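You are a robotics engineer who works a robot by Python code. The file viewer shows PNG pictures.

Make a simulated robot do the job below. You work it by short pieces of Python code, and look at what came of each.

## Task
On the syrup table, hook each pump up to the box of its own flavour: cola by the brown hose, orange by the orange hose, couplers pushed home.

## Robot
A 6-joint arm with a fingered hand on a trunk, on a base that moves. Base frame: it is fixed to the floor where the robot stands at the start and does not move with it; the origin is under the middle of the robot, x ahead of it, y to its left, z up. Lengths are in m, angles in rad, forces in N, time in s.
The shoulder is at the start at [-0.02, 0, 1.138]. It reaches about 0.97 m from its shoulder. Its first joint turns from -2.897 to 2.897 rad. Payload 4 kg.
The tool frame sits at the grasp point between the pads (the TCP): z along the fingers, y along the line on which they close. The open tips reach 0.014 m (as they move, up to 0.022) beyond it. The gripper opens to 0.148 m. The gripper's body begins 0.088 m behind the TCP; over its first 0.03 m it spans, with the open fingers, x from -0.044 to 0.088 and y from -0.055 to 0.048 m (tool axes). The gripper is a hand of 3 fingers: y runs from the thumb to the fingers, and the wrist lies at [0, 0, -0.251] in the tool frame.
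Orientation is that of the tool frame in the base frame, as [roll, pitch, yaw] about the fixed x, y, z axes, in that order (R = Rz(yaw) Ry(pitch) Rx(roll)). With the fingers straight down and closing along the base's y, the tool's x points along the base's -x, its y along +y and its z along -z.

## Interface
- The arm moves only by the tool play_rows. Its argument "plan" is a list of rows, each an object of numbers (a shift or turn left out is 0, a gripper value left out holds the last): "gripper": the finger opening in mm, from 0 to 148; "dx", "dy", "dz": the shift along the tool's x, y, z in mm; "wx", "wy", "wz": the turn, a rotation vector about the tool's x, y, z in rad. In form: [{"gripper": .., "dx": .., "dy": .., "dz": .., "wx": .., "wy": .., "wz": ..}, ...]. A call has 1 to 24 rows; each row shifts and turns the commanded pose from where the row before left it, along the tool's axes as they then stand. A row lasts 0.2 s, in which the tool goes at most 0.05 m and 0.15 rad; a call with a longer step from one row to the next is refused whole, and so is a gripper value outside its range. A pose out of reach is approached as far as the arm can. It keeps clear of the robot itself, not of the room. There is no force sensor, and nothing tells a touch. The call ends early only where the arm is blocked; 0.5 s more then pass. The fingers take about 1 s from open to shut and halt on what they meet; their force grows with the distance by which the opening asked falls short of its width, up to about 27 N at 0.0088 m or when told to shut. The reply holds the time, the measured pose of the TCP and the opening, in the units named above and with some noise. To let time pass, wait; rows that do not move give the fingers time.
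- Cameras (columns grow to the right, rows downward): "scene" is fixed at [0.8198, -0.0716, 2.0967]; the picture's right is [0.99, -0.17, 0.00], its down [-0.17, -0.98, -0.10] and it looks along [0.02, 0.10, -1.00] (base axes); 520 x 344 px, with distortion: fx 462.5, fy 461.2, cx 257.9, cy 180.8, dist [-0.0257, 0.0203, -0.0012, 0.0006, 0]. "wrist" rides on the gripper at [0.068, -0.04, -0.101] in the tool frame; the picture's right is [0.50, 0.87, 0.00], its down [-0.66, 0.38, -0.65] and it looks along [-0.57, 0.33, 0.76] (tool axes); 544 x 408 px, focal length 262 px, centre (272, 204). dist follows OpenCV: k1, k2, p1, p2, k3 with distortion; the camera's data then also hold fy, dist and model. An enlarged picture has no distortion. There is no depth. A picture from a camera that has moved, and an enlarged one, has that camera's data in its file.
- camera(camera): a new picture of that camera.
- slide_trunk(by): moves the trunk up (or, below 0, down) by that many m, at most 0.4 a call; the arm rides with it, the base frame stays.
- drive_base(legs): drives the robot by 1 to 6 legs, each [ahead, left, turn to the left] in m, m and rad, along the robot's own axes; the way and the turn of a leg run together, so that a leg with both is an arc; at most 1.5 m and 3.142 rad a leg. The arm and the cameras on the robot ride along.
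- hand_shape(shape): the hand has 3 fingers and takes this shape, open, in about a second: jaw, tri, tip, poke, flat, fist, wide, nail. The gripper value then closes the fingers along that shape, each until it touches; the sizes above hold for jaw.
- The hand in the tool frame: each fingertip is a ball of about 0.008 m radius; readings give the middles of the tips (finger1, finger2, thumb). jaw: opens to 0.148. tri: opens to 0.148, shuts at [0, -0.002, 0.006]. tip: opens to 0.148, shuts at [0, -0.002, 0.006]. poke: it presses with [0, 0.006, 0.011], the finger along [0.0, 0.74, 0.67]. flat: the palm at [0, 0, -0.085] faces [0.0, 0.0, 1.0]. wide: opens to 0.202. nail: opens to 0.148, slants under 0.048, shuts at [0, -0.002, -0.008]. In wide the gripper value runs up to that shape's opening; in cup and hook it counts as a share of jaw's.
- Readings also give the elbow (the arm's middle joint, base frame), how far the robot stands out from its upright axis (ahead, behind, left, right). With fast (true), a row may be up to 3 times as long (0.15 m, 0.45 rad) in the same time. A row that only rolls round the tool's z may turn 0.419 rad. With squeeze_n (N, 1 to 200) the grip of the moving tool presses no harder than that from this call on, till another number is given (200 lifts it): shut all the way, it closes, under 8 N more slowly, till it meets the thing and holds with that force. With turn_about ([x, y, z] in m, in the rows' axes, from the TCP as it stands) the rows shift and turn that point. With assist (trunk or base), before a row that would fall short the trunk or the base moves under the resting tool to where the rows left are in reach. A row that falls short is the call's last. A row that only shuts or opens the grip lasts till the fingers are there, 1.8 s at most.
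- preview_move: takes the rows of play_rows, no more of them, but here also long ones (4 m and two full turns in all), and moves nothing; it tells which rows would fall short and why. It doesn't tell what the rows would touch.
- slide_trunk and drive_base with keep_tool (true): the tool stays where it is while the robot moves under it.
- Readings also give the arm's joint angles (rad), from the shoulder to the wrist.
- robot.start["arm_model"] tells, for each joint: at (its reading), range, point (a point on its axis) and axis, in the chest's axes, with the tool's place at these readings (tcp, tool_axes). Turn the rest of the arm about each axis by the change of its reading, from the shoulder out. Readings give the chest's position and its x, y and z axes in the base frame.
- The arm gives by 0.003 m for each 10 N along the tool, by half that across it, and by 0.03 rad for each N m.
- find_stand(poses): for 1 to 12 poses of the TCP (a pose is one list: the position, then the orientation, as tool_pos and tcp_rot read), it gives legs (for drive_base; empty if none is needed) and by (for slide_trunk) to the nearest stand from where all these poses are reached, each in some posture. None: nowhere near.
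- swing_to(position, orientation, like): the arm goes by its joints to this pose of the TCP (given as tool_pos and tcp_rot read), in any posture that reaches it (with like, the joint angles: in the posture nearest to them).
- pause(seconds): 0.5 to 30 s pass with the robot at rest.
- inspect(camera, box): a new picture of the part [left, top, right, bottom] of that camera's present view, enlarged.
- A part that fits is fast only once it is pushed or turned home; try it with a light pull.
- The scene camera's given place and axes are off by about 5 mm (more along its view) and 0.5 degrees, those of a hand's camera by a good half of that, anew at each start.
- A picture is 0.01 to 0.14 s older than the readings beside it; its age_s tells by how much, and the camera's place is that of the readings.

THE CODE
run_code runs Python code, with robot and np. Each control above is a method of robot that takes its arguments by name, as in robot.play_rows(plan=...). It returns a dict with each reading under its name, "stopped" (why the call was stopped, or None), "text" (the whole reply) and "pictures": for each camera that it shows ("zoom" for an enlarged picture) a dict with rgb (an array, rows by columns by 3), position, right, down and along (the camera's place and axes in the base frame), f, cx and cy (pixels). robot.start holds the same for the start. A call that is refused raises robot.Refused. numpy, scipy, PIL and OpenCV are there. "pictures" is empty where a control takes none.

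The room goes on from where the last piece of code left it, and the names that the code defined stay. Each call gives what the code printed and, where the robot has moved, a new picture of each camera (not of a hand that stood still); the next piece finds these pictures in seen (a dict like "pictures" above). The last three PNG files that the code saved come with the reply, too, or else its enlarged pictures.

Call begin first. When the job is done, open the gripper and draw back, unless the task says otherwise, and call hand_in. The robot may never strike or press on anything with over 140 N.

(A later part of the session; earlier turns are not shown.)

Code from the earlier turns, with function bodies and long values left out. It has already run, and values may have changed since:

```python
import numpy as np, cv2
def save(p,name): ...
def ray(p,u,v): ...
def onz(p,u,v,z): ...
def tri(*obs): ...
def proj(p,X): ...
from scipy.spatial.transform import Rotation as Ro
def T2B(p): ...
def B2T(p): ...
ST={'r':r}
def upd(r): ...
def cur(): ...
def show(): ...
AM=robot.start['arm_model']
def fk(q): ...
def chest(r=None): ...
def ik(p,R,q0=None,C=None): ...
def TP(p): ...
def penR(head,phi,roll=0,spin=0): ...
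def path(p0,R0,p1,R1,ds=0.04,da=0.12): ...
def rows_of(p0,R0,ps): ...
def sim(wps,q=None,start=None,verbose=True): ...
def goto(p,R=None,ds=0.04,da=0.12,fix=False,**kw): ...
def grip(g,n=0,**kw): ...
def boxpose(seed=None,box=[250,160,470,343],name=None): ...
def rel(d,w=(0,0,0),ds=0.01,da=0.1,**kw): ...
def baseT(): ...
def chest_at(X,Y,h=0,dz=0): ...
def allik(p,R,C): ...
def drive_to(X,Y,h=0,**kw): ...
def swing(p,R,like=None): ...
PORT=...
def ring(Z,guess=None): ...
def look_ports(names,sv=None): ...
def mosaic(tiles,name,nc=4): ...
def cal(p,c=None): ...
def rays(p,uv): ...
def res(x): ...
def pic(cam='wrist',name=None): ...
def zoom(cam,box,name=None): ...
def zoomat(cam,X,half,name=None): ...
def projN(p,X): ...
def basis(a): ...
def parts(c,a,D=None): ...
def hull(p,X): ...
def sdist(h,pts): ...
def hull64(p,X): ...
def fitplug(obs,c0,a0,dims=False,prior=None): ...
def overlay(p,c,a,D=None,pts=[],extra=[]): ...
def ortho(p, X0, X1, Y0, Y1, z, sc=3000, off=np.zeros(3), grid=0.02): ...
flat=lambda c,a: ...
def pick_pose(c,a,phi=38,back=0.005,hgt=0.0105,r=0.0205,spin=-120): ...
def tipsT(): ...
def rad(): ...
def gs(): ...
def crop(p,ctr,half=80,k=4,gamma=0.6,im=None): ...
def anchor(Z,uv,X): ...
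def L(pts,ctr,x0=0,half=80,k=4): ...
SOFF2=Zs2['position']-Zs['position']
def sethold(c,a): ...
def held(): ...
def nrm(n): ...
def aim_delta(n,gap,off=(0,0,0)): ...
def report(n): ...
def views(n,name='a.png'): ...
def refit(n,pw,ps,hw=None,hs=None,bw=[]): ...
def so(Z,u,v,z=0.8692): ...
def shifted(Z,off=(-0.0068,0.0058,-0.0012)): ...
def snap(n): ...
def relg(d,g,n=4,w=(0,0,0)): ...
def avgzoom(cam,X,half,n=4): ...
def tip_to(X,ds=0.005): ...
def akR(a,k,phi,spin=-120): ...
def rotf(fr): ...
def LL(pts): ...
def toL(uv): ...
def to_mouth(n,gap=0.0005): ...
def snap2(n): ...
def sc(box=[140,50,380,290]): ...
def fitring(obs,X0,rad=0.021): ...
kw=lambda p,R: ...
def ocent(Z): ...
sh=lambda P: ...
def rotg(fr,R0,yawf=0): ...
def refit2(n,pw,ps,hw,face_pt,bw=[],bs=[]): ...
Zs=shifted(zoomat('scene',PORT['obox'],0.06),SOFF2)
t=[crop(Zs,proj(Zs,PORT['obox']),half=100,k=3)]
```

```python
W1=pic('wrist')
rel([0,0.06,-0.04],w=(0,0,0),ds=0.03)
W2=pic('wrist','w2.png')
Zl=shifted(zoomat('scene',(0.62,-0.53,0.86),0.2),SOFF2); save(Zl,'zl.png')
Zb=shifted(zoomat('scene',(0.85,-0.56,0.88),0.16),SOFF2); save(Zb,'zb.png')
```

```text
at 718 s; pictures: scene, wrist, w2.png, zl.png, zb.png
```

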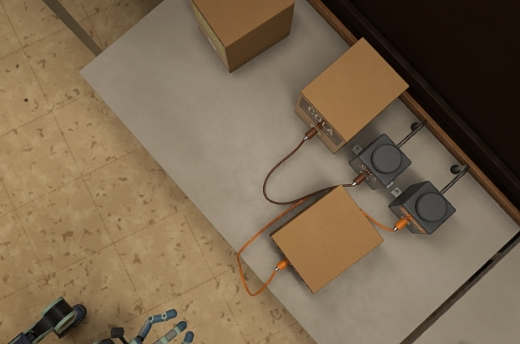

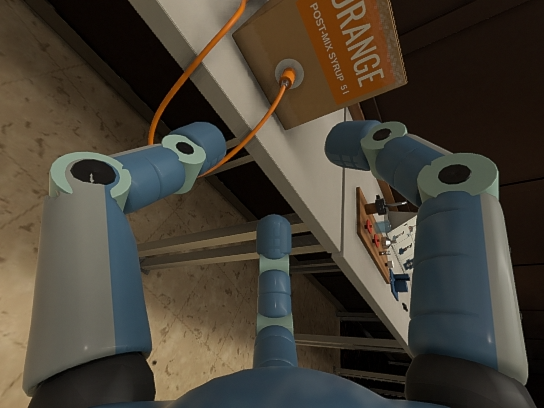

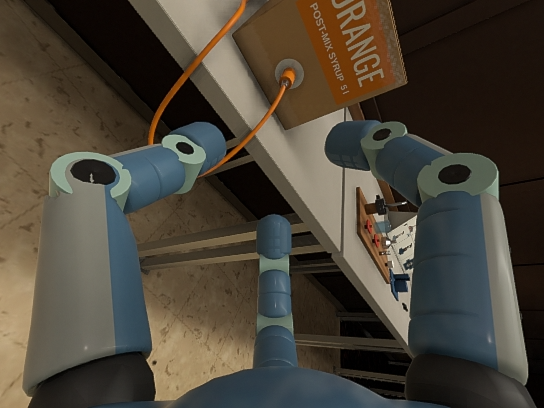

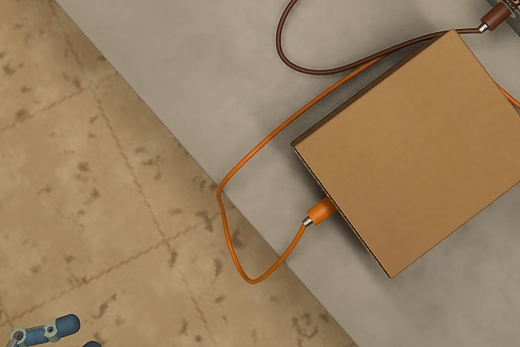

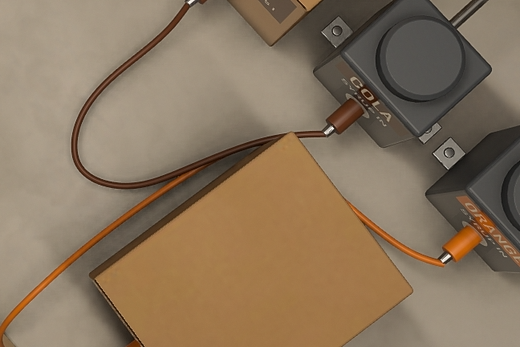

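```python
def omask(p):
    im=np.asarray(p['rgb']).astype(np.uint8);h=cv2.cvtColor(im,cv2.COLOR_RGB2HSV)
    return (h[...,0]>=6)&(h[...,0]<=18)&(h[...,1]>190)&(h[...,2]>90)
S=[(304,226),(295,243),(283,261),(268,276),(253,282),(241,272),(231,250),(223,220),(218,192),(235,170),(270,137),(320,97)]
m1=omask(W1);m2=omask(W2)
D1=cv2.distanceTransform((~m1).astype(np.uint8),cv2.DIST_L2,5);D2=cv2.distanceTransform((~m2).astype(np.uint8),cv2.DIST_L2,5)
im1=np.asarray(W1['rgb']).astype(np.uint8).copy();im2=np.asarray(W2['rgb']).astype(np.uint8).copy()
for u,v in S:
    out=[]
    for z in np.arange(0.55,0.93,0.002):
        X=onz(Zl,u,v,z);a=proj(W1,X);b=proj(W2,X)
        def dd(D,a): 
            return D[int(round(a[1])),int(round(a[0]))] if 0<=a[0]<543 and 0<=a[1]<407 else 99
        out.append((z,dd(D1,a),dd(D2,b)))
        if abs(z*100-round(z*100))<1e-6 and round(z*100)%2==0:
            cv2.circle(im1,(int(a[0]),int(a[1])),1,(0,255,0),-1);cv2.circle(im2,(int(b[0]),int(b[1])),1,(0,255,0),-1)
    o=np.array(out);z1=o[o[:,1]<0.5,0];z2=o[o[:,2]<0.5,0]
    print((u,v),np.round(z1,3),np.round(z2,3), np.round(onz(Zl,u,v,np.median(np.r_[z1,z2])),3) if len(z1)+len(z2) else None)
mosaic([im1,im2],'m.png',2)
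```

```text
(304, 226) [0.9   0.902 0.904 0.906 0.908 0.912 0.924 0.926 0.928] [0.896 0.898 0.9   0.902 0.904] [ 0.612 -0.598  0.904]
(295, 243) [0.882 0.884 0.886 0.888 0.89  0.892 0.894 0.898 0.9  ] [0.88  0.882 0.884 0.886] [ 0.591 -0.607  0.886]
(283, 261) [0.82  0.822 0.824 0.826 0.828 0.83  0.832 0.834 0.836 0.838 0.84  0.842
 0.844 0.846 0.848 0.85  0.852 0.854 0.856 0.858 0.86  0.862 0.864] [0.834 0.836 0.838 0.84  0.842 0.844 0.846 0.848 0.85  0.852 0.854] [ 0.565 -0.618  0.843]
(268, 276) [] [0.796 0.798 0.8   0.802 0.804 0.806 0.808 0.81  0.812 0.814 0.816] [ 0.537 -0.623  0.806]
(253, 282) [0.866 0.868 0.878] [0.788 0.792 0.796 0.808 0.812 0.814] [ 0.519 -0.616  0.812]
(241, 272) [] [0.878 0.88  0.882 0.884 0.886 0.888 0.89  0.892 0.894] [ 0.524 -0.591  0.886]
(231, 250) [0.726 0.728 0.73  0.732] [] [ 0.516 -0.576  0.729]
(223, 220) [0.748 0.75  0.752 0.754 0.756 0.758 0.76  0.762] [0.744 0.746 0.748 0.75  0.752 0.754 0.756 0.758] [ 0.535 -0.54   0.753]
(218, 192) [0.844 0.846 0.848 0.85  0.852 0.854 0.856 0.858 0.86  0.862 0.864 0.866
 0.868 0.87  0.872 0.874 0.876 0.878 0.88  0.882 0.886 0.888] [0.836 0.838 0.84  0.842 0.844 0.846 0.848 0.85  0.852 0.854 0.856 0.858
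 0.86  0.862 0.864] [ 0.561 -0.507  0.858]
(235, 170) [0.85  0.852 0.854 0.856 0.858 0.86  0.862 0.864 0.866 0.868 0.87  0.872] [0.876 0.878 0.88  0.882 0.884 0.886 0.888 0.89  0.892] [ 0.593 -0.501  0.87 ]
(270, 137) [0.778 0.78  0.782 0.784 0.786 0.788 0.79  0.792 0.794 0.796 0.798 0.8
 0.802 0.804 0.806 0.808 0.81  0.812 0.814 0.816 0.818 0.82  0.822 0.824
 0.826 0.828 0.83  0.832 0.834 0.836 0.838 0.84  0.842] [0.886 0.888 0.89  0.892 0.894 0.896 0.898 0.9  ] [ 0.649 -0.5    0.818]
(320, 97) [0.638 0.64  0.642 0.644 0.646 0.648 0.65  0.652 0.654 0.656 0.658 0.66
 0.662 0.664 0.666 0.668 0.67  0.672 0.674 0.676 0.678 0.68  0.682 0.684
 0.686 0.688 0.69  0.692 0.694] [0.868 0.87  0.872 0.878] [ 0.734 -0.506  0.67 ]
at 718 s; pictures: m.png
```

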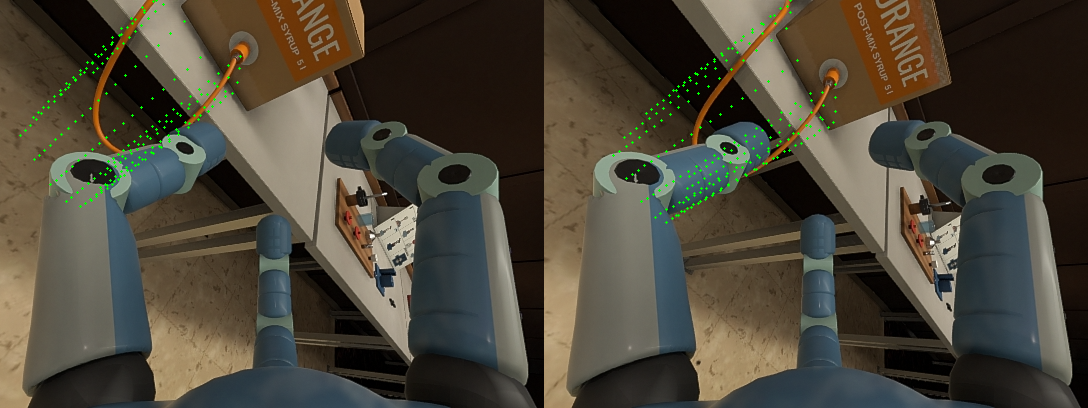

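```python
def downR(tilt=15,yaw=0):
    R=np.c_[[-1,0,0],[0,1,0],[0,0,-1.]]
    return Ro.from_euler('z',np.radians(yaw)).as_matrix()@Ro.from_euler('y',-np.radians(tilt)).as_matrix()@R
print(downR(20))
for dz in (0.0,0.1,0.18):
    C=chest_at(-0.03,-0.38,0,dz)
    for p,R in [((0.58,-0.505,1.0),downR(20)),((0.58,-0.505,0.875),downR(20)),((0.74,-0.25,0.875),downR(20)),((0.74,-0.25,1.05),downR(20))]:
        print(dz,p,[np.round(q,2) for q in allik(p,R,C)])
print(AM['range'])
```

```text
[[-0.9397  0.      0.342 ]
 [ 0.      1.      0.    ]
 [-0.342   0.     -0.9397]]
0.0 (0.58, -0.505, 1.0) [array([ 0.25,  0.33,  0.  ,  1.21,  0.15,  1.06, -1.86])]
0.0 (0.58, -0.505, 0.875) [array([ 0.23,  0.41,  0.  ,  1.44,  0.18,  0.75, -1.91])]
0.0 (0.74, -0.25, 0.875) []
0.0 (0.74, -0.25, 1.05) []
0.1 (0.58, -0.505, 1.0) [array([ 0.24,  0.39,  0.  ,  1.41,  0.18,  0.8 , -1.89])]
0.1 (0.58, -0.505, 0.875) [array([ 0.23,  0.54,  0.  ,  1.52,  0.24,  0.54, -1.97])]
0.1 (0.74, -0.25, 0.875) []
0.1 (0.74, -0.25, 1.05) []
0.18 (0.58, -0.505, 1.0) [array([ 0.23,  0.48,  0.  ,  1.5 ,  0.21,  0.63, -1.94])]
0.18 (0.58, -0.505, 0.875) [array([ 0.22,  0.68,  0.  ,  1.53,  0.31,  0.4 , -2.04]), array([ 0.22,  0.68,  0.  ,  1.53, -2.84, -0.4 ,  1.1 ])]
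0.18 (0.74, -0.25, 0.875) []
0.18 (0.74, -0.25, 1.05) []
[[-2.86234, 2.86234], [-1.46608, 2.05949], [0.0, 0.0], [0.03491, 2.56563], [-2.86234, 2.86234], [-2.00713, 2.00713], [-3.00197, 3.00197]]
at 718 s; pictures: none, as the robot has not moved
```

```python
for dz in (0.0,0.06):
    C=chest_at(0.07,-0.38,0,dz)
    for p,R in [((0.58,-0.505,1.0),downR(25)),((0.58,-0.505,0.875),downR(25)),((0.74,-0.25,0.875),downR(25)),((0.72,-0.25,1.0),downR(25))]:
        print(dz,p,[np.round(q,2) for q in allik(p,R,C)])
print(baseT(), chest()[:3,3])
print(allik((0.36,-0.47,1.05),downR(25),chest_at(-0.2435,-0.345,0,0.06)))
```

```text
0.0 (0.58, -0.505, 1.0) [array([ 0.32,  0.01,  0.  ,  1.72,  0.27,  0.8 , -2.02])]
0.0 (0.58, -0.505, 0.875) [array([ 0.3 ,  0.15,  0.  ,  1.91,  0.4 ,  0.48, -2.17]), array([ 0.3 ,  0.15,  0.  ,  1.91, -2.75, -0.48,  0.97])]
0.0 (0.74, -0.25, 0.875) [array([-0.23,  0.53,  0.  ,  1.25, -0.21,  0.74, -1.22])]
0.0 (0.72, -0.25, 1.0) [array([-0.25,  0.4 ,  0.  ,  1.11, -0.18,  1.  , -1.27])]
0.06 (0.58, -0.505, 1.0) [array([ 0.31,  0.07,  0.  ,  1.83,  0.31,  0.65, -2.07]), array([ 0.31,  0.07,  0.  ,  1.83, -2.83, -0.65,  1.07])]
0.06 (0.58, -0.505, 0.875) [array([ 0.29,  0.25,  0.  ,  1.97,  0.54,  0.34, -2.32]), array([ 0.29,  0.25,  0.  ,  1.97, -2.6 , -0.34,  0.82])]
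0.06 (0.74, -0.25, 0.875) [array([-0.23,  0.6 ,  0.  ,  1.31, -0.24,  0.61, -1.19])]
0.06 (0.72, -0.25, 1.0) [array([-0.25,  0.43,  0.  ,  1.25, -0.2 ,  0.84, -1.24])]
[-0.2441 -0.3453 -0.0018] [-0.3074 -0.3477  0.9638]
[array([ 0.2585,  0.2588,  0.    ,  1.3795,  0.2023,  0.8791, -1.908 ])]
at 718 s; pictures: none, as the robot has not moved
```

```python
rel([0,0,0.06],ds=0.03)
RD=downR(22)
qs=allik((0.27,-0.47,1.06),RD,chest());print(qs)
r=swing((0.27,-0.47,1.06),RD,like=qs[0]);print(r['stopped']);show()
```

```text
[array([ 0.315 ,  0.0265,  0.    ,  1.5075,  0.2039,  1.0419, -1.9391])]
None
t 722.9 p [ 0.2705 -0.4708  1.0614] x [-0.9272 -0.0026 -0.3746] y [-0.003   1.      0.0005] z [ 0.3746  0.0016 -0.9272] w 0.0535 
 q [0.316, 0.026, 0.0, 1.508, 0.206, 1.044, -1.943] tips [[0.0311, 0.0185, 0.0058], [-0.0312, 0.0176, 0.006], [0.0, -0.035, 0.0054]]
at 723 s; pictures: scene, wrist
```

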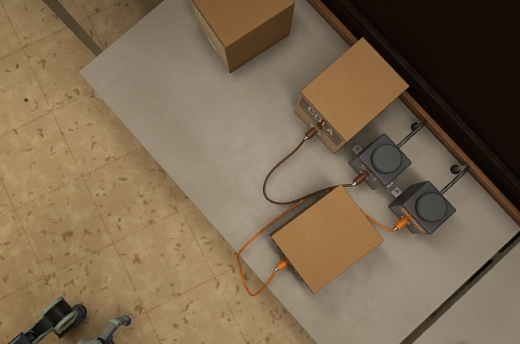

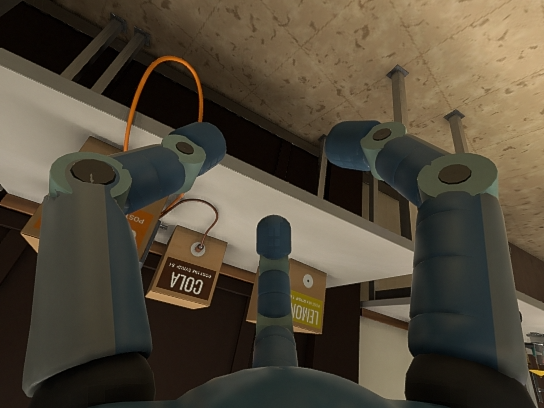

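```python
rel([-0.03,0,0.01],ds=0.03)
r=drive_to(0.07,-0.38);print(r['stopped']);gs();print(ST['r']['stands out'])
Wa=pic('wrist')
goto((0.555,-0.485,0.98),RD,ds=0.02)
Wb=pic('wrist');gs()
mosaic([np.asarray(Wa['rgb']).astype(np.uint8),np.asarray(Wb['rgb']).astype(np.uint8)],'m.png',2)
```

```text
base [ 0.0671 -0.3829  0.0012]
None
w 0.0535 r [0.0362, 0.0358, 0.035] [[0.0311, 0.0185, 0.0058], [-0.0312, 0.0176, 0.006], [0.0, -0.035, 0.0054]] [ 0.5546 -0.5019  1.0702]
[0.535, 0.317, 0.35, 0.26]
w 0.0535 r [0.0362, 0.0358, 0.035] [[0.0311, 0.0185, 0.0058], [-0.0312, 0.0176, 0.006], [0.0, -0.035, 0.0054]] [ 0.5552 -0.4853  0.9802]
at 728 s; pictures: scene, wrist, m.png
```

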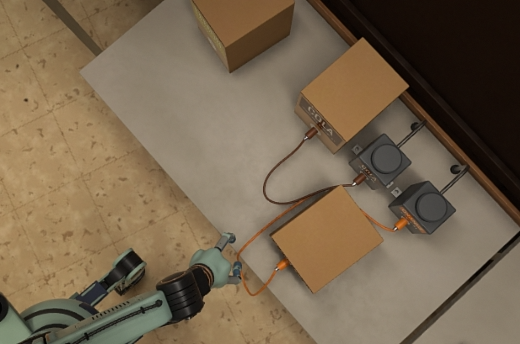

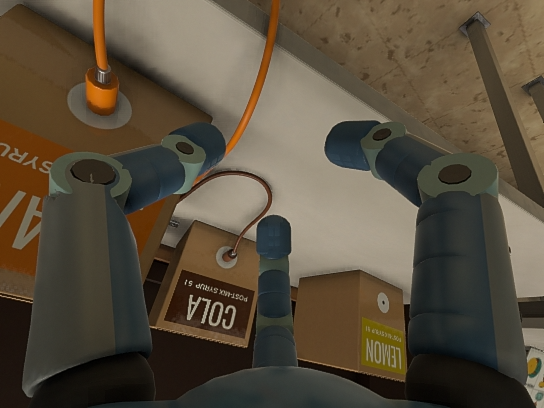

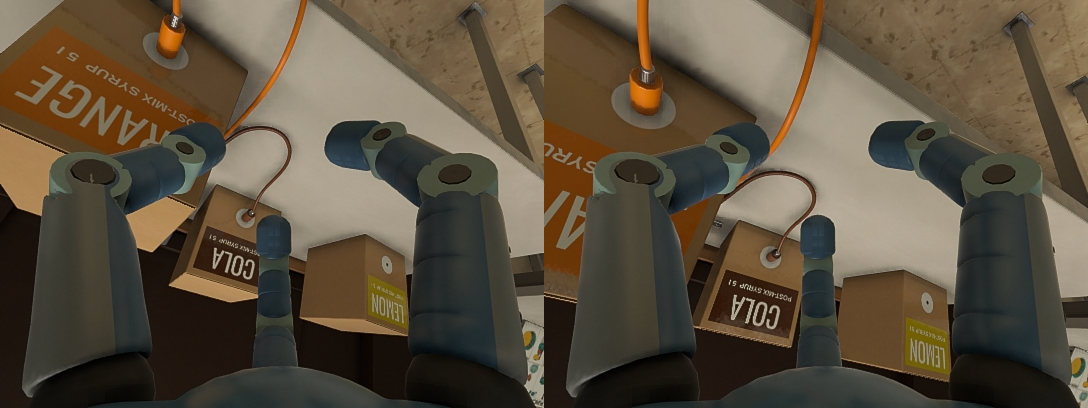

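```python
def curve3(P,pts,views,z0=0.84,z1=0.93):
    Ds=[]
    for W in views:
        m=omask(W).astype(np.uint8)
        Ds.append(cv2.distanceTransform(m,cv2.DIST_L2,5)-cv2.distanceTransform(1-m,cv2.DIST_L2,5))
    for u,v in pts:
        s=''
        for W,D in zip(views,Ds):
            best=[]
            for z in np.arange(z0,z1,0.001):
                a=proj(W,onz(P,u,v,z))
                if 0<=a[0]<543 and 0<=a[1]<407 and D[int(round(a[1])),int(round(a[0]))]>0: best.append(z)
            s+=' | '+(str(np.round(onz(P,u,v,np.mean(best)),4))+'±%.3f'%(np.ptp(best)/2) if best else '-')
        print((u,v),s)
# centre points of the hose in Zl
ml=omask(Zl);pts=[]
for u in (222,228,235,245,255,270,285,300,320):
    vs=np.where(ml[80:195,u])[0]+80
    if len(vs): pts.append((u,float(vs.mean())))
curve3(Zl,pts,[W1,W2,Wa,Wb])
Wc=None
rel([0.0,0.05,-0.02],ds=0.02);Wc=pic('wrist')
curve3(Zl,pts,[Wc])
```

```text
(222, 184.0)  | [ 0.5718 -0.503   0.8744]±0.014 | [ 0.5718 -0.503   0.873 ]±0.014 | [ 0.5727 -0.5028  0.8875]±0.034 | [ 0.5729 -0.5027  0.8905]±0.037
(228, 176.5)  | [ 0.5824 -0.5011  0.8707]±0.011 | [ 0.5832 -0.501   0.8835]±0.016 | [ 0.5829 -0.501   0.8781]±0.039 | [ 0.5829 -0.501   0.8781]±0.040
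(235, 169.0)  | [ 0.5938 -0.5001  0.864 ]±0.008 | [ 0.5951 -0.4997  0.891 ]±0.015 | [ 0.5949 -0.4998  0.8868]±0.036 | [ 0.5945 -0.4999  0.878 ]±0.039
(245, 158.5)  | [ 0.6101 -0.4988  0.8525]±0.009 | [ 0.6118 -0.4982  0.8995]±0.011 | [ 0.6116 -0.4982  0.8956]±0.018 | [ 0.6108 -0.4985  0.8719]±0.036
(255, 149.5)  | [ 0.6257 -0.4987  0.8465]±0.007 | [ 0.6269 -0.498   0.8989]±0.009 | [ 0.6269 -0.498   0.901 ]±0.013 | [ 0.6266 -0.4982  0.8878]±0.025
(270, 136.5)  | [ 0.649 -0.499  0.841]±0.001 | [ 0.6492 -0.4983  0.895 ]±0.005 | [ 0.6493 -0.4982  0.8975]±0.009 | [ 0.6492 -0.4983  0.8924]±0.011
(285, 123.5)  | - | [ 0.6718 -0.4985  0.8906]±0.005 | [ 0.6718 -0.4985  0.8899]±0.009 | -
(300, 111.5)  | - | [ 0.6939 -0.4996  0.8847]±0.006 | [ 0.6938 -0.4996  0.8874]±0.007 | -
(320, 96.0)  | - | [ 0.7234 -0.5016  0.876 ]±0.003 | [ 0.7232 -0.5016  0.8795]±0.007 | -
(222, 184.0)  | [ 0.5728 -0.5028  0.8885]±0.016
(228, 176.5)  | [ 0.5841 -0.5007  0.8995]±0.016
(235, 169.0)  | [ 0.5959 -0.4995  0.906 ]±0.014
(245, 158.5)  | [ 0.6122 -0.498   0.9115]±0.010
(255, 149.5)  | [ 0.6271 -0.4979  0.909 ]±0.008
(270, 136.5)  | -
(285, 123.5)  | -
(300, 111.5)  | -
(320, 96.0)  | -
at 729 s; pictures: scene, wrist
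```

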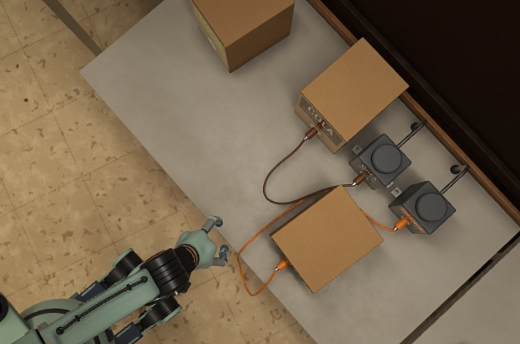

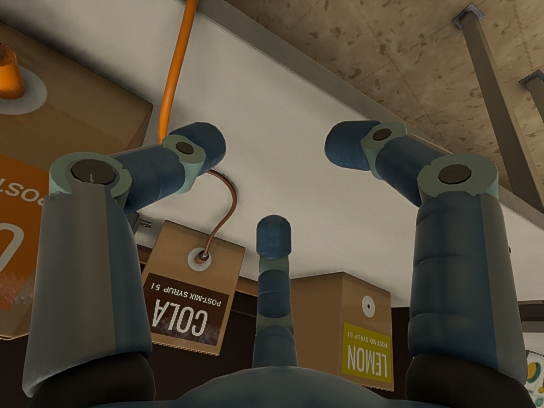

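```python
grip(38,2)
goto((0.580,-0.498,0.95),RD,ds=0.02)
goto((0.604,-0.498,0.888),RD,ds=0.008)
gs();print(tipsT())
Zs=zoomat('scene',(0.62,-0.53,0.9),0.1,'z.png')
```

```text
w 0.038 r [0.0264, 0.0265, 0.027] [[0.023, 0.0129, 0.0055], [-0.023, 0.0131, 0.0061], [-0.0005, -0.027, 0.0065]] [ 0.6029 -0.4965  0.8878]
[[ 0.5836 -0.4837  0.8741]
 [ 0.6265 -0.4833  0.8907]
 [ 0.606  -0.5235  0.882 ]]
at 734 s; pictures: scene, wrist, z.png
```

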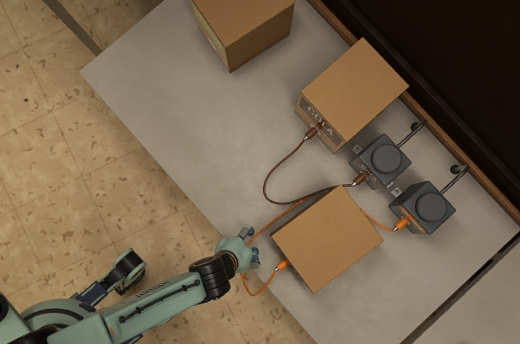

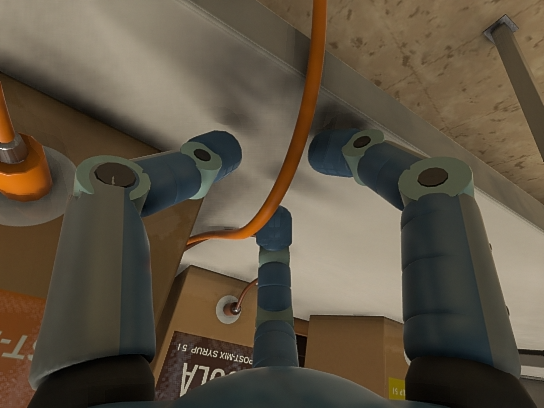

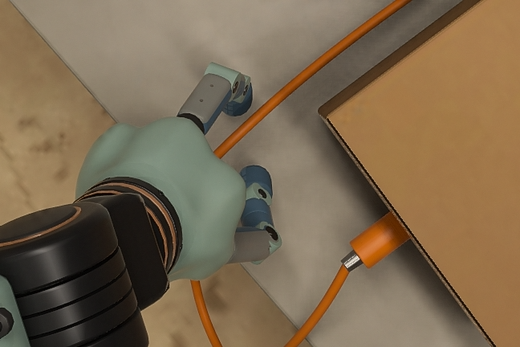

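```python
rel([0,-0.002,-0.003],ds=0.003)
robot.play_rows(plan=[{'gripper':26.},{'gripper':16.},{'gripper':8.}])
grip(1,3);gs();print(tipsT())
Zs=zoomat('scene',(0.62,-0.53,0.9),0.1,'z.png')
```

```text
w 0.0 r [0.0059, 0.0061, 0.006] [[0.005, 0.0031, 0.0059], [-0.0051, 0.0033, 0.006], [-0.0002, -0.006, 0.0052]] [ 0.604  -0.4986  0.8866]
[[ 0.6015 -0.4956  0.8793]
 [ 0.6109 -0.4953  0.8829]
 [ 0.6061 -0.5046  0.8819]]
at 738 s; pictures: scene, wrist, z.png
```

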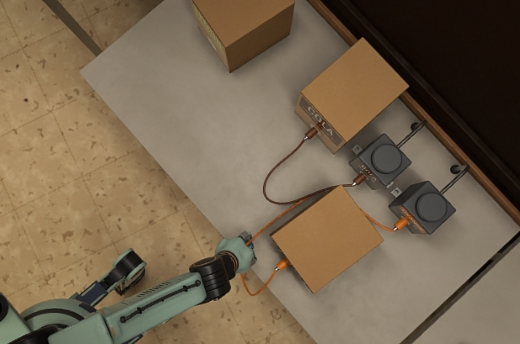

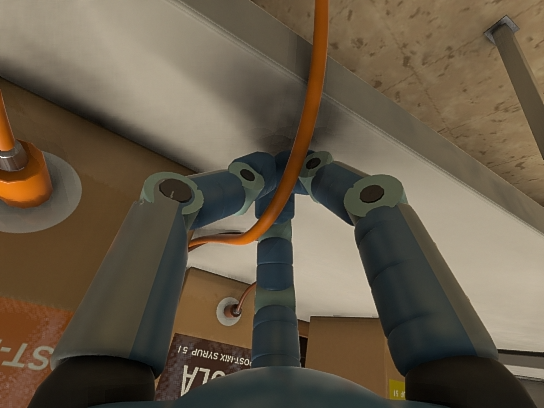

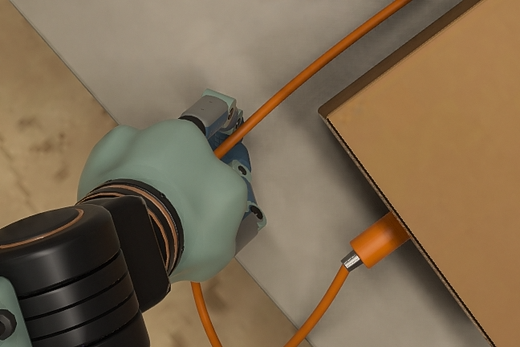

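```python
rel([0,0.02,0.03],ds=0.008)
rel([0.01,0.08,0.0],ds=0.01);gs()
Zs=zoomat('scene',(0.72,-0.48,0.88),0.2,'z.png')
```

```text
w 0.0 r [0.0059, 0.0061, 0.006] [[0.005, 0.0031, 0.0059], [-0.0051, 0.0033, 0.006], [-0.0002, -0.006, 0.0052]] [ 0.6147 -0.3988  0.9156]
at 742 s; pictures: scene, wrist, z.png
```

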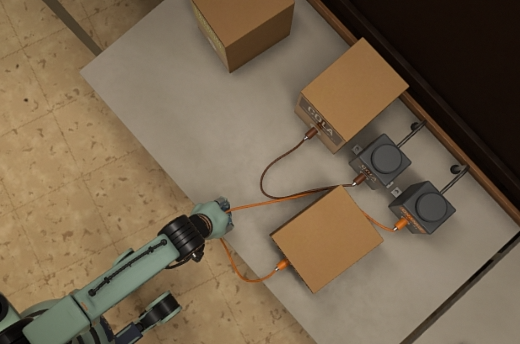

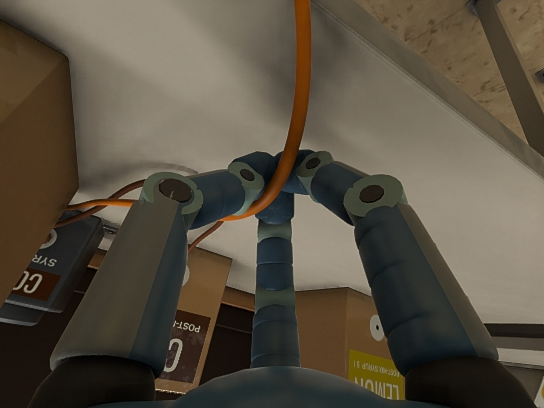

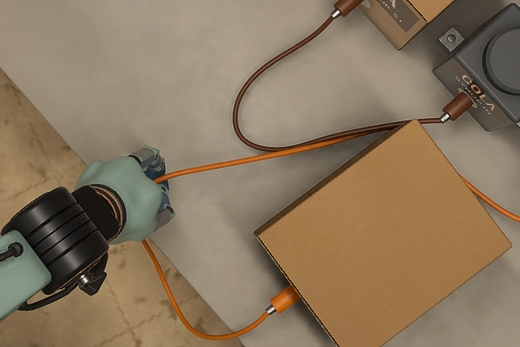

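```python
Zs=zoomat('scene',(0.81,-0.49,0.88),0.08,'z0.png')
rel([0.035,0.07,0.0],ds=0.01);gs()
Zs=zoomat('scene',(0.72,-0.45,0.88),0.2,'z.png')
Zs=zoomat('scene',(0.81,-0.47,0.88),0.09,'z1.png')
```

```text
w 0.0 r [0.0059, 0.0061, 0.006] [[0.005, 0.0031, 0.0059], [-0.0051, 0.0033, 0.006], [-0.0002, -0.006, 0.0052]] [ 0.6497 -0.3291  0.9135]
at 744 s; pictures: scene, wrist, z0.png, z.png, z1.png
```

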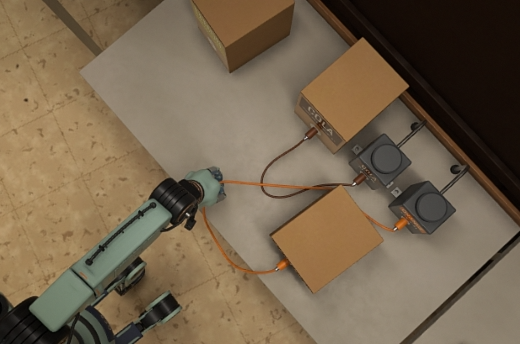

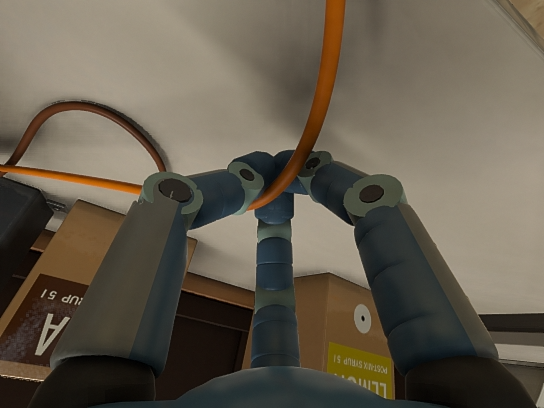

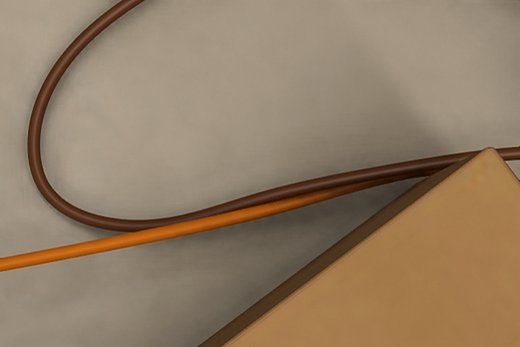

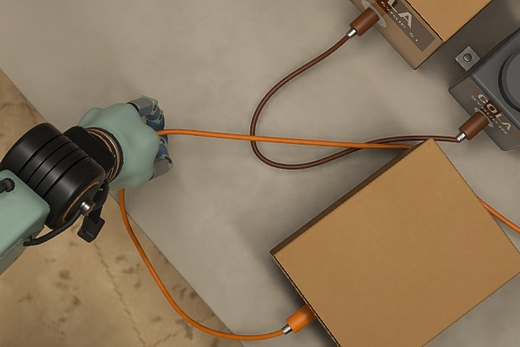

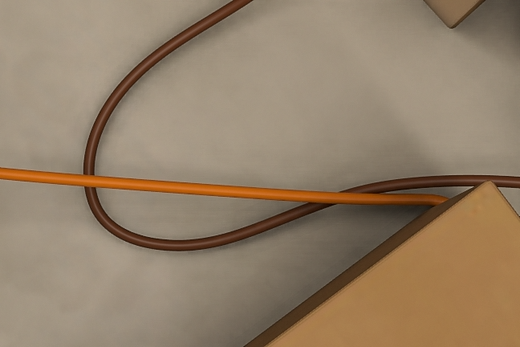

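```python
rel([0.055,0.035,0.0],ds=0.008);gs()
Zs=zoomat('scene',(0.72,-0.45,0.88),0.2,'z.png')
Zs=zoomat('scene',(0.9,-0.65,0.9),0.1,'z1.png');print(boxpose())
```

```text
w 0.0 r [0.0059, 0.0061, 0.006] [[0.005, 0.0031, 0.0059], [-0.0051, 0.0033, 0.006], [-0.0002, -0.006, 0.0052]] [ 0.7025 -0.2952  0.9157]
[ 0.7651 -0.6133  0.2014  0.1581 -4.8532]
at 746 s; pictures: scene, wrist, z.png, z1.png
```

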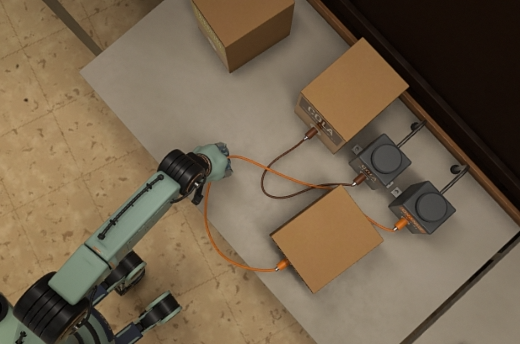

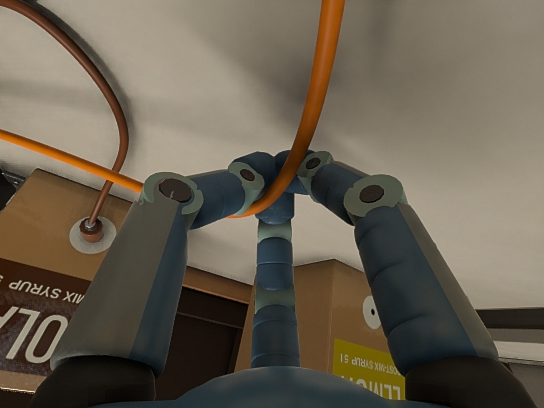

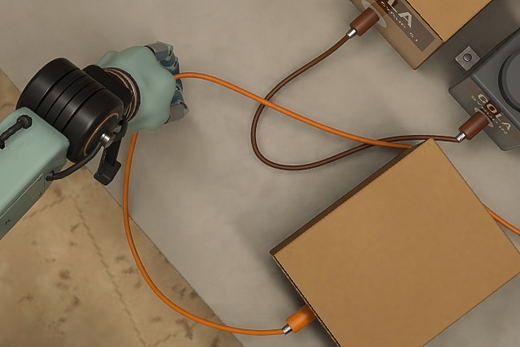

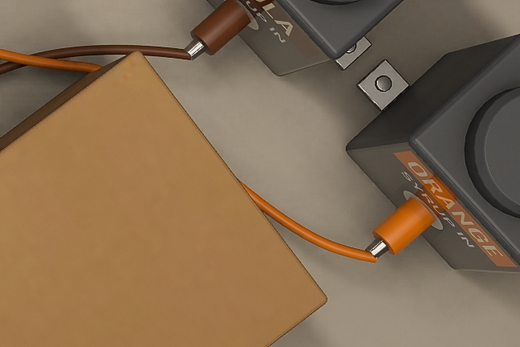

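```python
Z=shifted(zoomat('scene',(0.72,-0.45,0.88),0.2),SOFF2)
def plen(P): P=np.array(P);return np.linalg.norm(np.diff(P,axis=0),axis=1).sum()
c=cur()[0]+[0,0,0.012]
F=[c]+[onz(Z,u,v,z) for u,v,z in [(135,135,.915),(126,175,.90),(126,215,.885),(138,260,.875),(165,298,.87),(200,322,.875),(240,332,.89),(283,331,.905)]]
B=[c]+[onz(Z,u,v,z) for u,v,z in [(180,76,.925),(215,80,.92),(262,101,.905),(320,126,.885),(370,142,.87),(412,147,.864)]]
print(np.round(F,3),plen(F));print(np.round(B,3),plen(B))
```

```text
[[ 0.703 -0.295  0.928]
 [ 0.633 -0.319  0.915]
 [ 0.595 -0.345  0.9  ]
 [ 0.564 -0.379  0.885]
 [ 0.54  -0.426  0.875]
 [ 0.535 -0.48   0.87 ]
 [ 0.548 -0.527  0.875]
 [ 0.576 -0.565  0.89 ]
 [ 0.614 -0.595  0.905]] 0.42935810531276086
[[ 0.703 -0.295  0.928]
 [ 0.715 -0.303  0.925]
 [ 0.743 -0.332  0.92 ]
 [ 0.768 -0.384  0.905]
 [ 0.802 -0.449  0.885]
 [ 0.835 -0.502  0.87 ]
 [ 0.87  -0.539  0.864]] 0.3063260390382949
at 746 s; pictures: 1019_zoom.png
```

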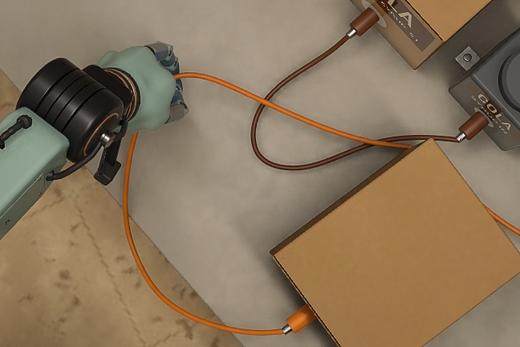

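```python
q=sim([((0.775,-0.262,0.91),RD),((0.775,-0.262,0.88),RD),((0.74,-0.262,0.99),RD)])
goto((0.775,-0.265,0.908),RD,ds=0.008);gs()
Zs=zoomat('scene',(0.72,-0.45,0.88),0.2,'z.png')
```

```text
[ 0.775 -0.262  0.91 ] q [-0.19  0.66  0.    0.89 -0.13  1.01 -1.34] err 0.0000 jump 0.26 min|q5| 0.90
[ 0.775 -0.262  0.88 ] q [-0.19  0.67  0.    0.95 -0.14  0.94 -1.33] err 0.0000 jump 0.07 min|q5| 0.94
[ 0.74  -0.262  0.99 ] q [-0.21  0.51  0.    0.93 -0.13  1.11 -1.33] err 0.0000 jump 0.07 min|q5| 0.99
w 0.0 r [0.0059, 0.0061, 0.006] [[0.005, 0.0031, 0.0059], [-0.0051, 0.0033, 0.006], [-0.0002, -0.006, 0.0052]] [ 0.7761 -0.2663  0.9082]
at 749 s; pictures: scene, wrist, z.png
```

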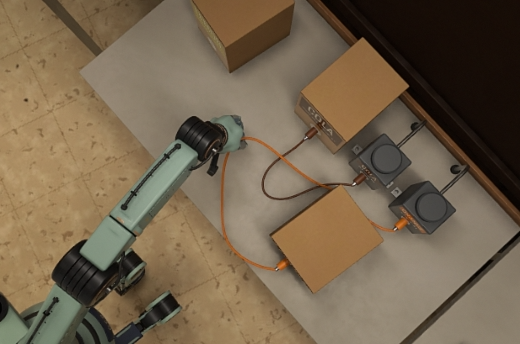

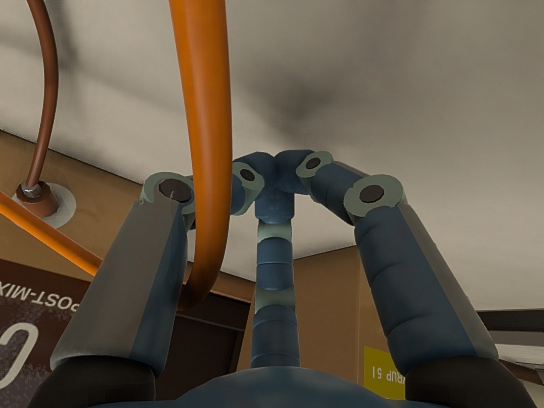

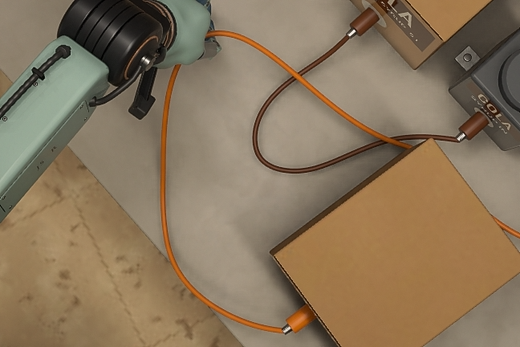

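```python
Z=shifted(zoomat('scene',(0.72,-0.42,0.88),0.22,'z0.png'),SOFF2)
rel([0.0,0.022,0.03],ds=0.006);gs()
Zs=zoomat('scene',(0.72,-0.42,0.88),0.22,'z.png')
Zs=zoomat('scene',(0.9,-0.65,0.9),0.1,'z1.png');print(boxpose())
```

```text
w 0.0 r [0.0059, 0.0061, 0.006] [[0.005, 0.0031, 0.0059], [-0.0051, 0.0033, 0.006], [-0.0002, -0.006, 0.0052]] [ 0.7767 -0.2436  0.9376]
[ 0.765  -0.6132  0.2015  0.1583 -4.6875]
at 751 s; pictures: scene, wrist, z0.png, z.png, z1.png
```

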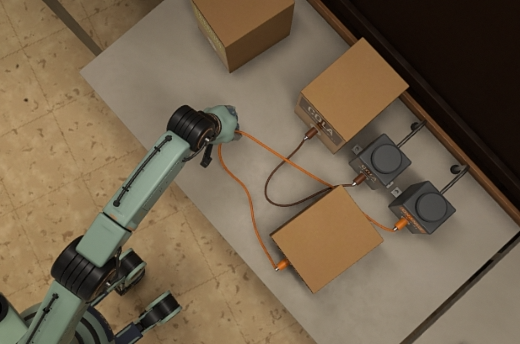

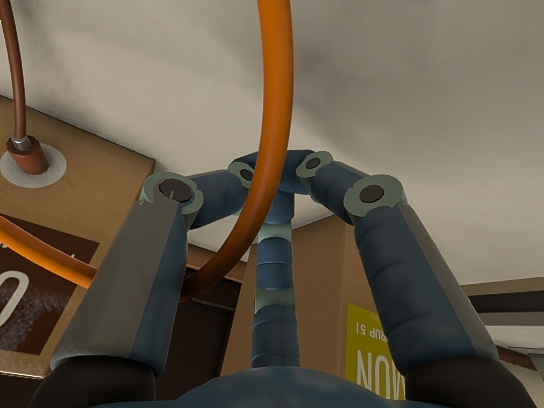

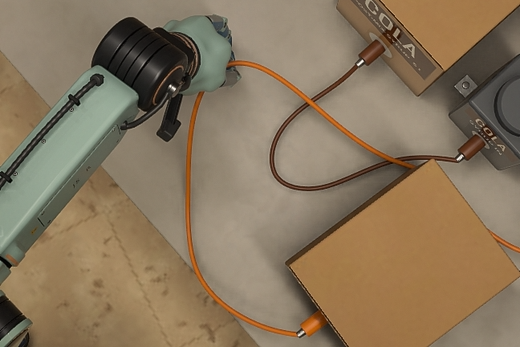

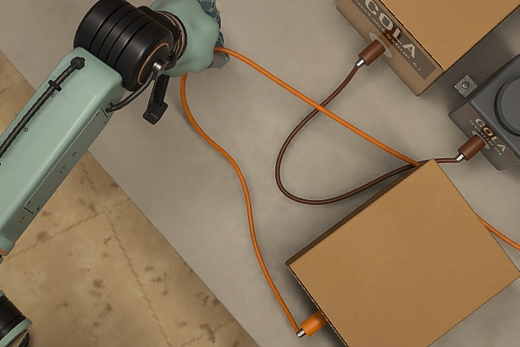

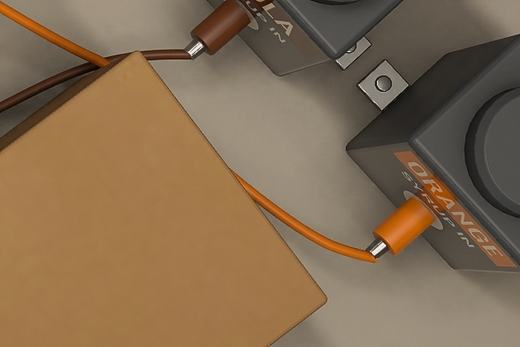

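```python
goto((0.768,-0.245,0.89),RD,ds=0.006);gs()
Zs=zoomat('scene',(0.72,-0.42,0.88),0.22,'z0.png');Wd=pic('wrist','w0.png')
upd(robot.play_rows(plan=[{'gripper':float(g)} for g in (8,16,24,32,40,48,50,50)]));gs();print(tipsT())
Zs=zoomat('scene',(0.72,-0.42,0.88),0.22,'z.png')
```

```text
w 0.0 r [0.0059, 0.0061, 0.006] [[0.005, 0.0031, 0.0059], [-0.0051, 0.0033, 0.006], [-0.0002, -0.006, 0.0052]] [ 0.7665 -0.2457  0.8918]
w 0.0493 r [0.0321, 0.0332, 0.0332] [[0.0274, 0.0168, 0.0063], [-0.0284, 0.0171, 0.006], [-0.0001, -0.0332, 0.0057]] [ 0.7664 -0.2456  0.892 ]
[[ 0.7433 -0.2289  0.8758]
 [ 0.7949 -0.2285  0.8971]
 [ 0.7687 -0.2788  0.8868]]
at 756 s; pictures: scene, wrist, z0.png, w0.png, z.png
```

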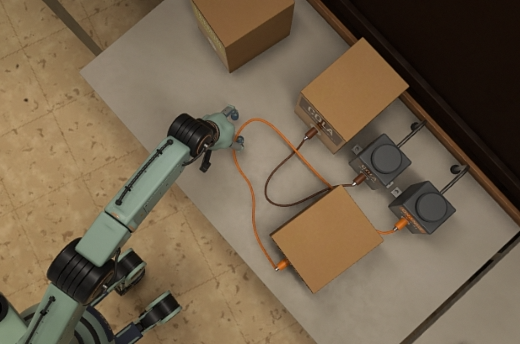

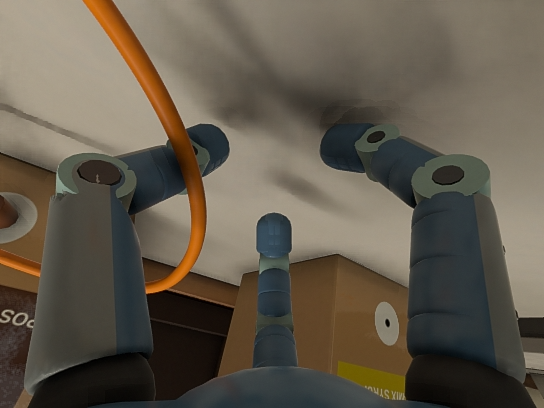

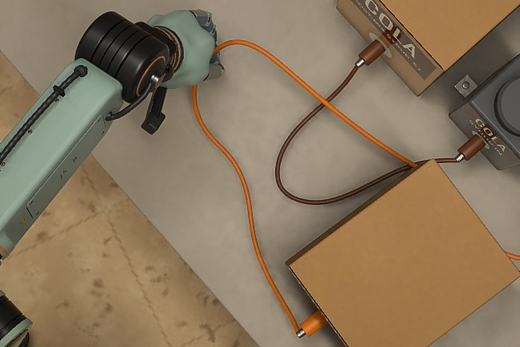

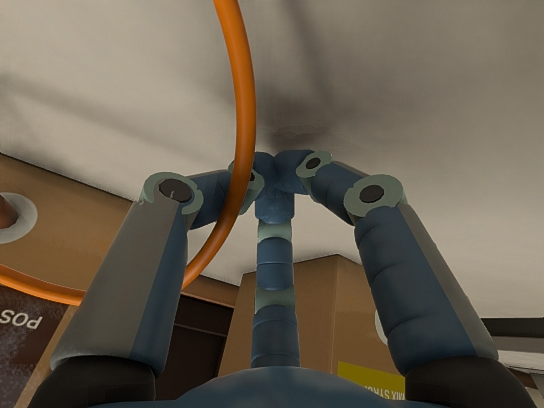

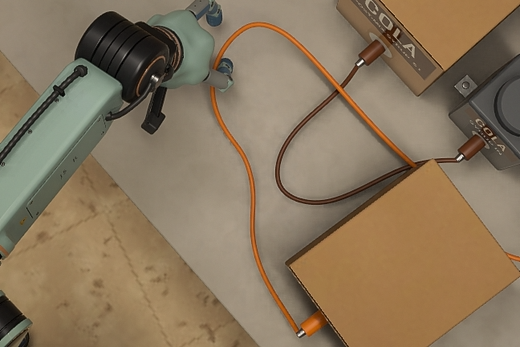

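```python
rel([0.008,-0.012,0.016],ds=0.005)
upd(robot.play_rows(plan=[{'gripper':float(g)} for g in (58,66,74,82,90,98,100,100)]));gs();print(tipsT())
Zs=zoomat('scene',(0.76,-0.36,0.88),0.2,'z.png')
```

```text
w 0.0986 r [0.0575, 0.0579, 0.0575] [[0.0498, 0.0288, 0.0056], [-0.0501, 0.029, 0.0061], [0.0, -0.0575, 0.0063]] [ 0.7755 -0.2565  0.9069]
[[ 0.7314 -0.2278  0.8829]
 [ 0.8241 -0.2274  0.92  ]
 [ 0.7779 -0.314   0.9012]]
at 761 s; pictures: scene, wrist, z.png
```

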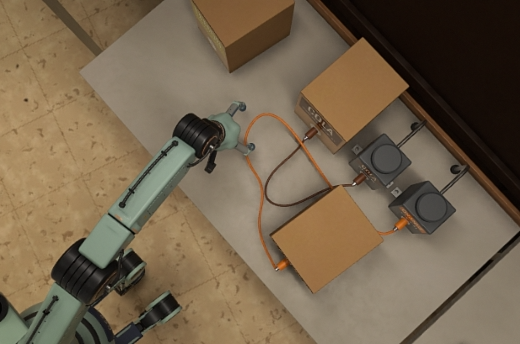

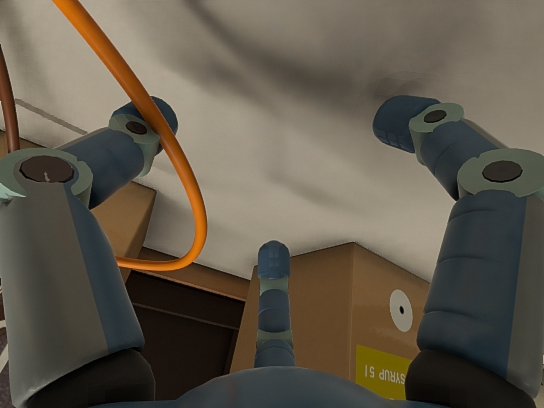

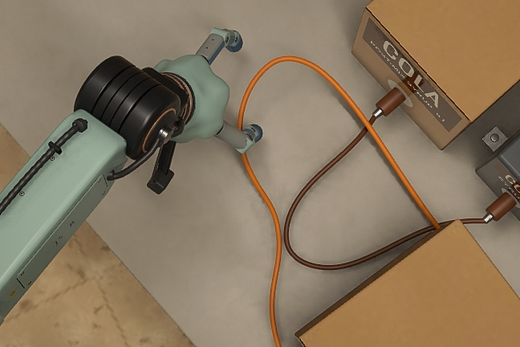

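```python
Zw=zoom('wrist',[20,40,260,220],'zw.png')
Zs=zoomat('scene',(0.78,-0.32,0.92),0.07,'z.png')
```

```text
at 761 s; pictures: zw.png, z.png
```

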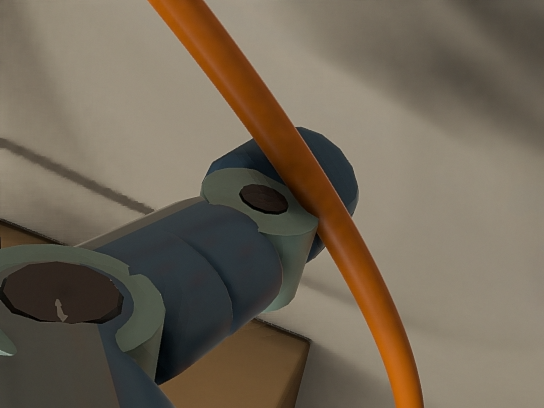

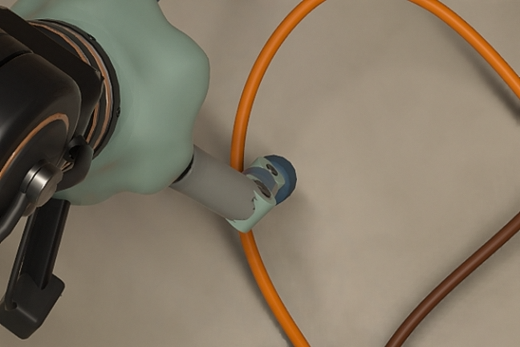

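```python
rel([0.018,-0.004,0.006],ds=0.004)
Wd=pic('wrist','w0.png')
rel([0.0,0.0,0.04],ds=0.004);gs()
Zs=zoomat('scene',(0.76,-0.42,0.88),0.22,'z.png')
```

```text
w 0.0986 r [0.0575, 0.0579, 0.0575] [[0.0498, 0.0288, 0.0056], [-0.0501, 0.029, 0.0061], [0.0, -0.0575, 0.0063]] [ 0.7916 -0.2602  0.954 ]
at 765 s; pictures: scene, wrist, w0.png, z.png
```

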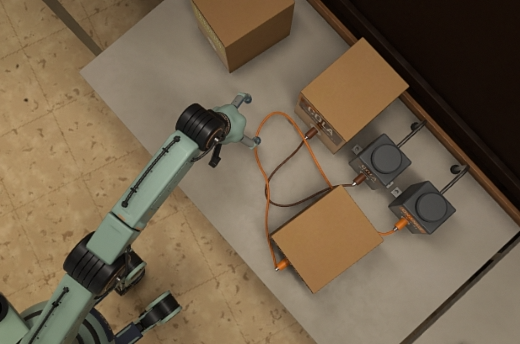

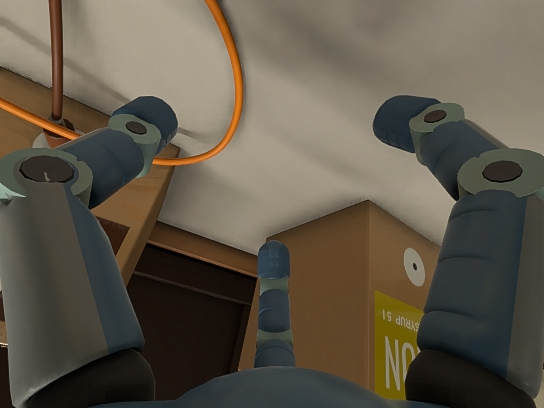

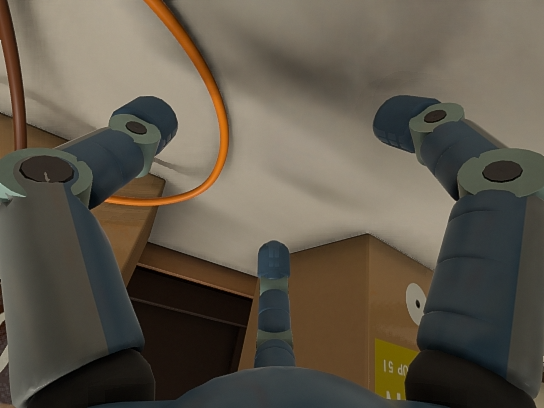

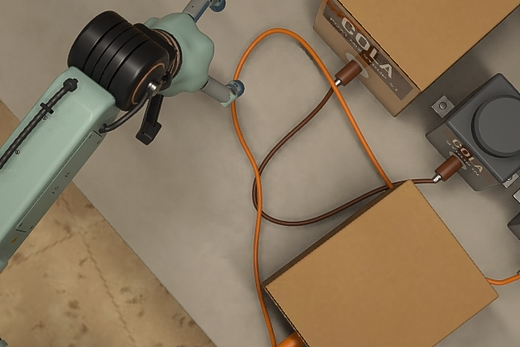

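```python
rel([-0.03,0.0,0.04],ds=0.01)
rel([-0.12,0.0,0.04],ds=0.03);gs()
upd(robot.pause(seconds=3))
t=[]
for n in ('cbox','cpump','opump','obox'):
    Zs=shifted(zoomat('scene',PORT[n],0.05),SOFF2);t.append(crop(Zs,proj(Zs,PORT[n]-nrm(n)*0.015),half=100,k=2))
mosaic(t,'m.png',2);print(boxpose())
Zs=zoomat('scene',(0.78,-0.5,0.88),0.26,'z.png')
```

```text
w 0.0987 r [0.0575, 0.0579, 0.0575] [[0.0498, 0.0288, 0.0056], [-0.0501, 0.029, 0.0061], [0.0, -0.0575, 0.0063]] [ 0.6427 -0.2587  1.0336]
[ 0.7646 -0.6131  0.2006  0.1584 -4.5917]
at 771 s; pictures: scene, wrist, m.png, z.png
```

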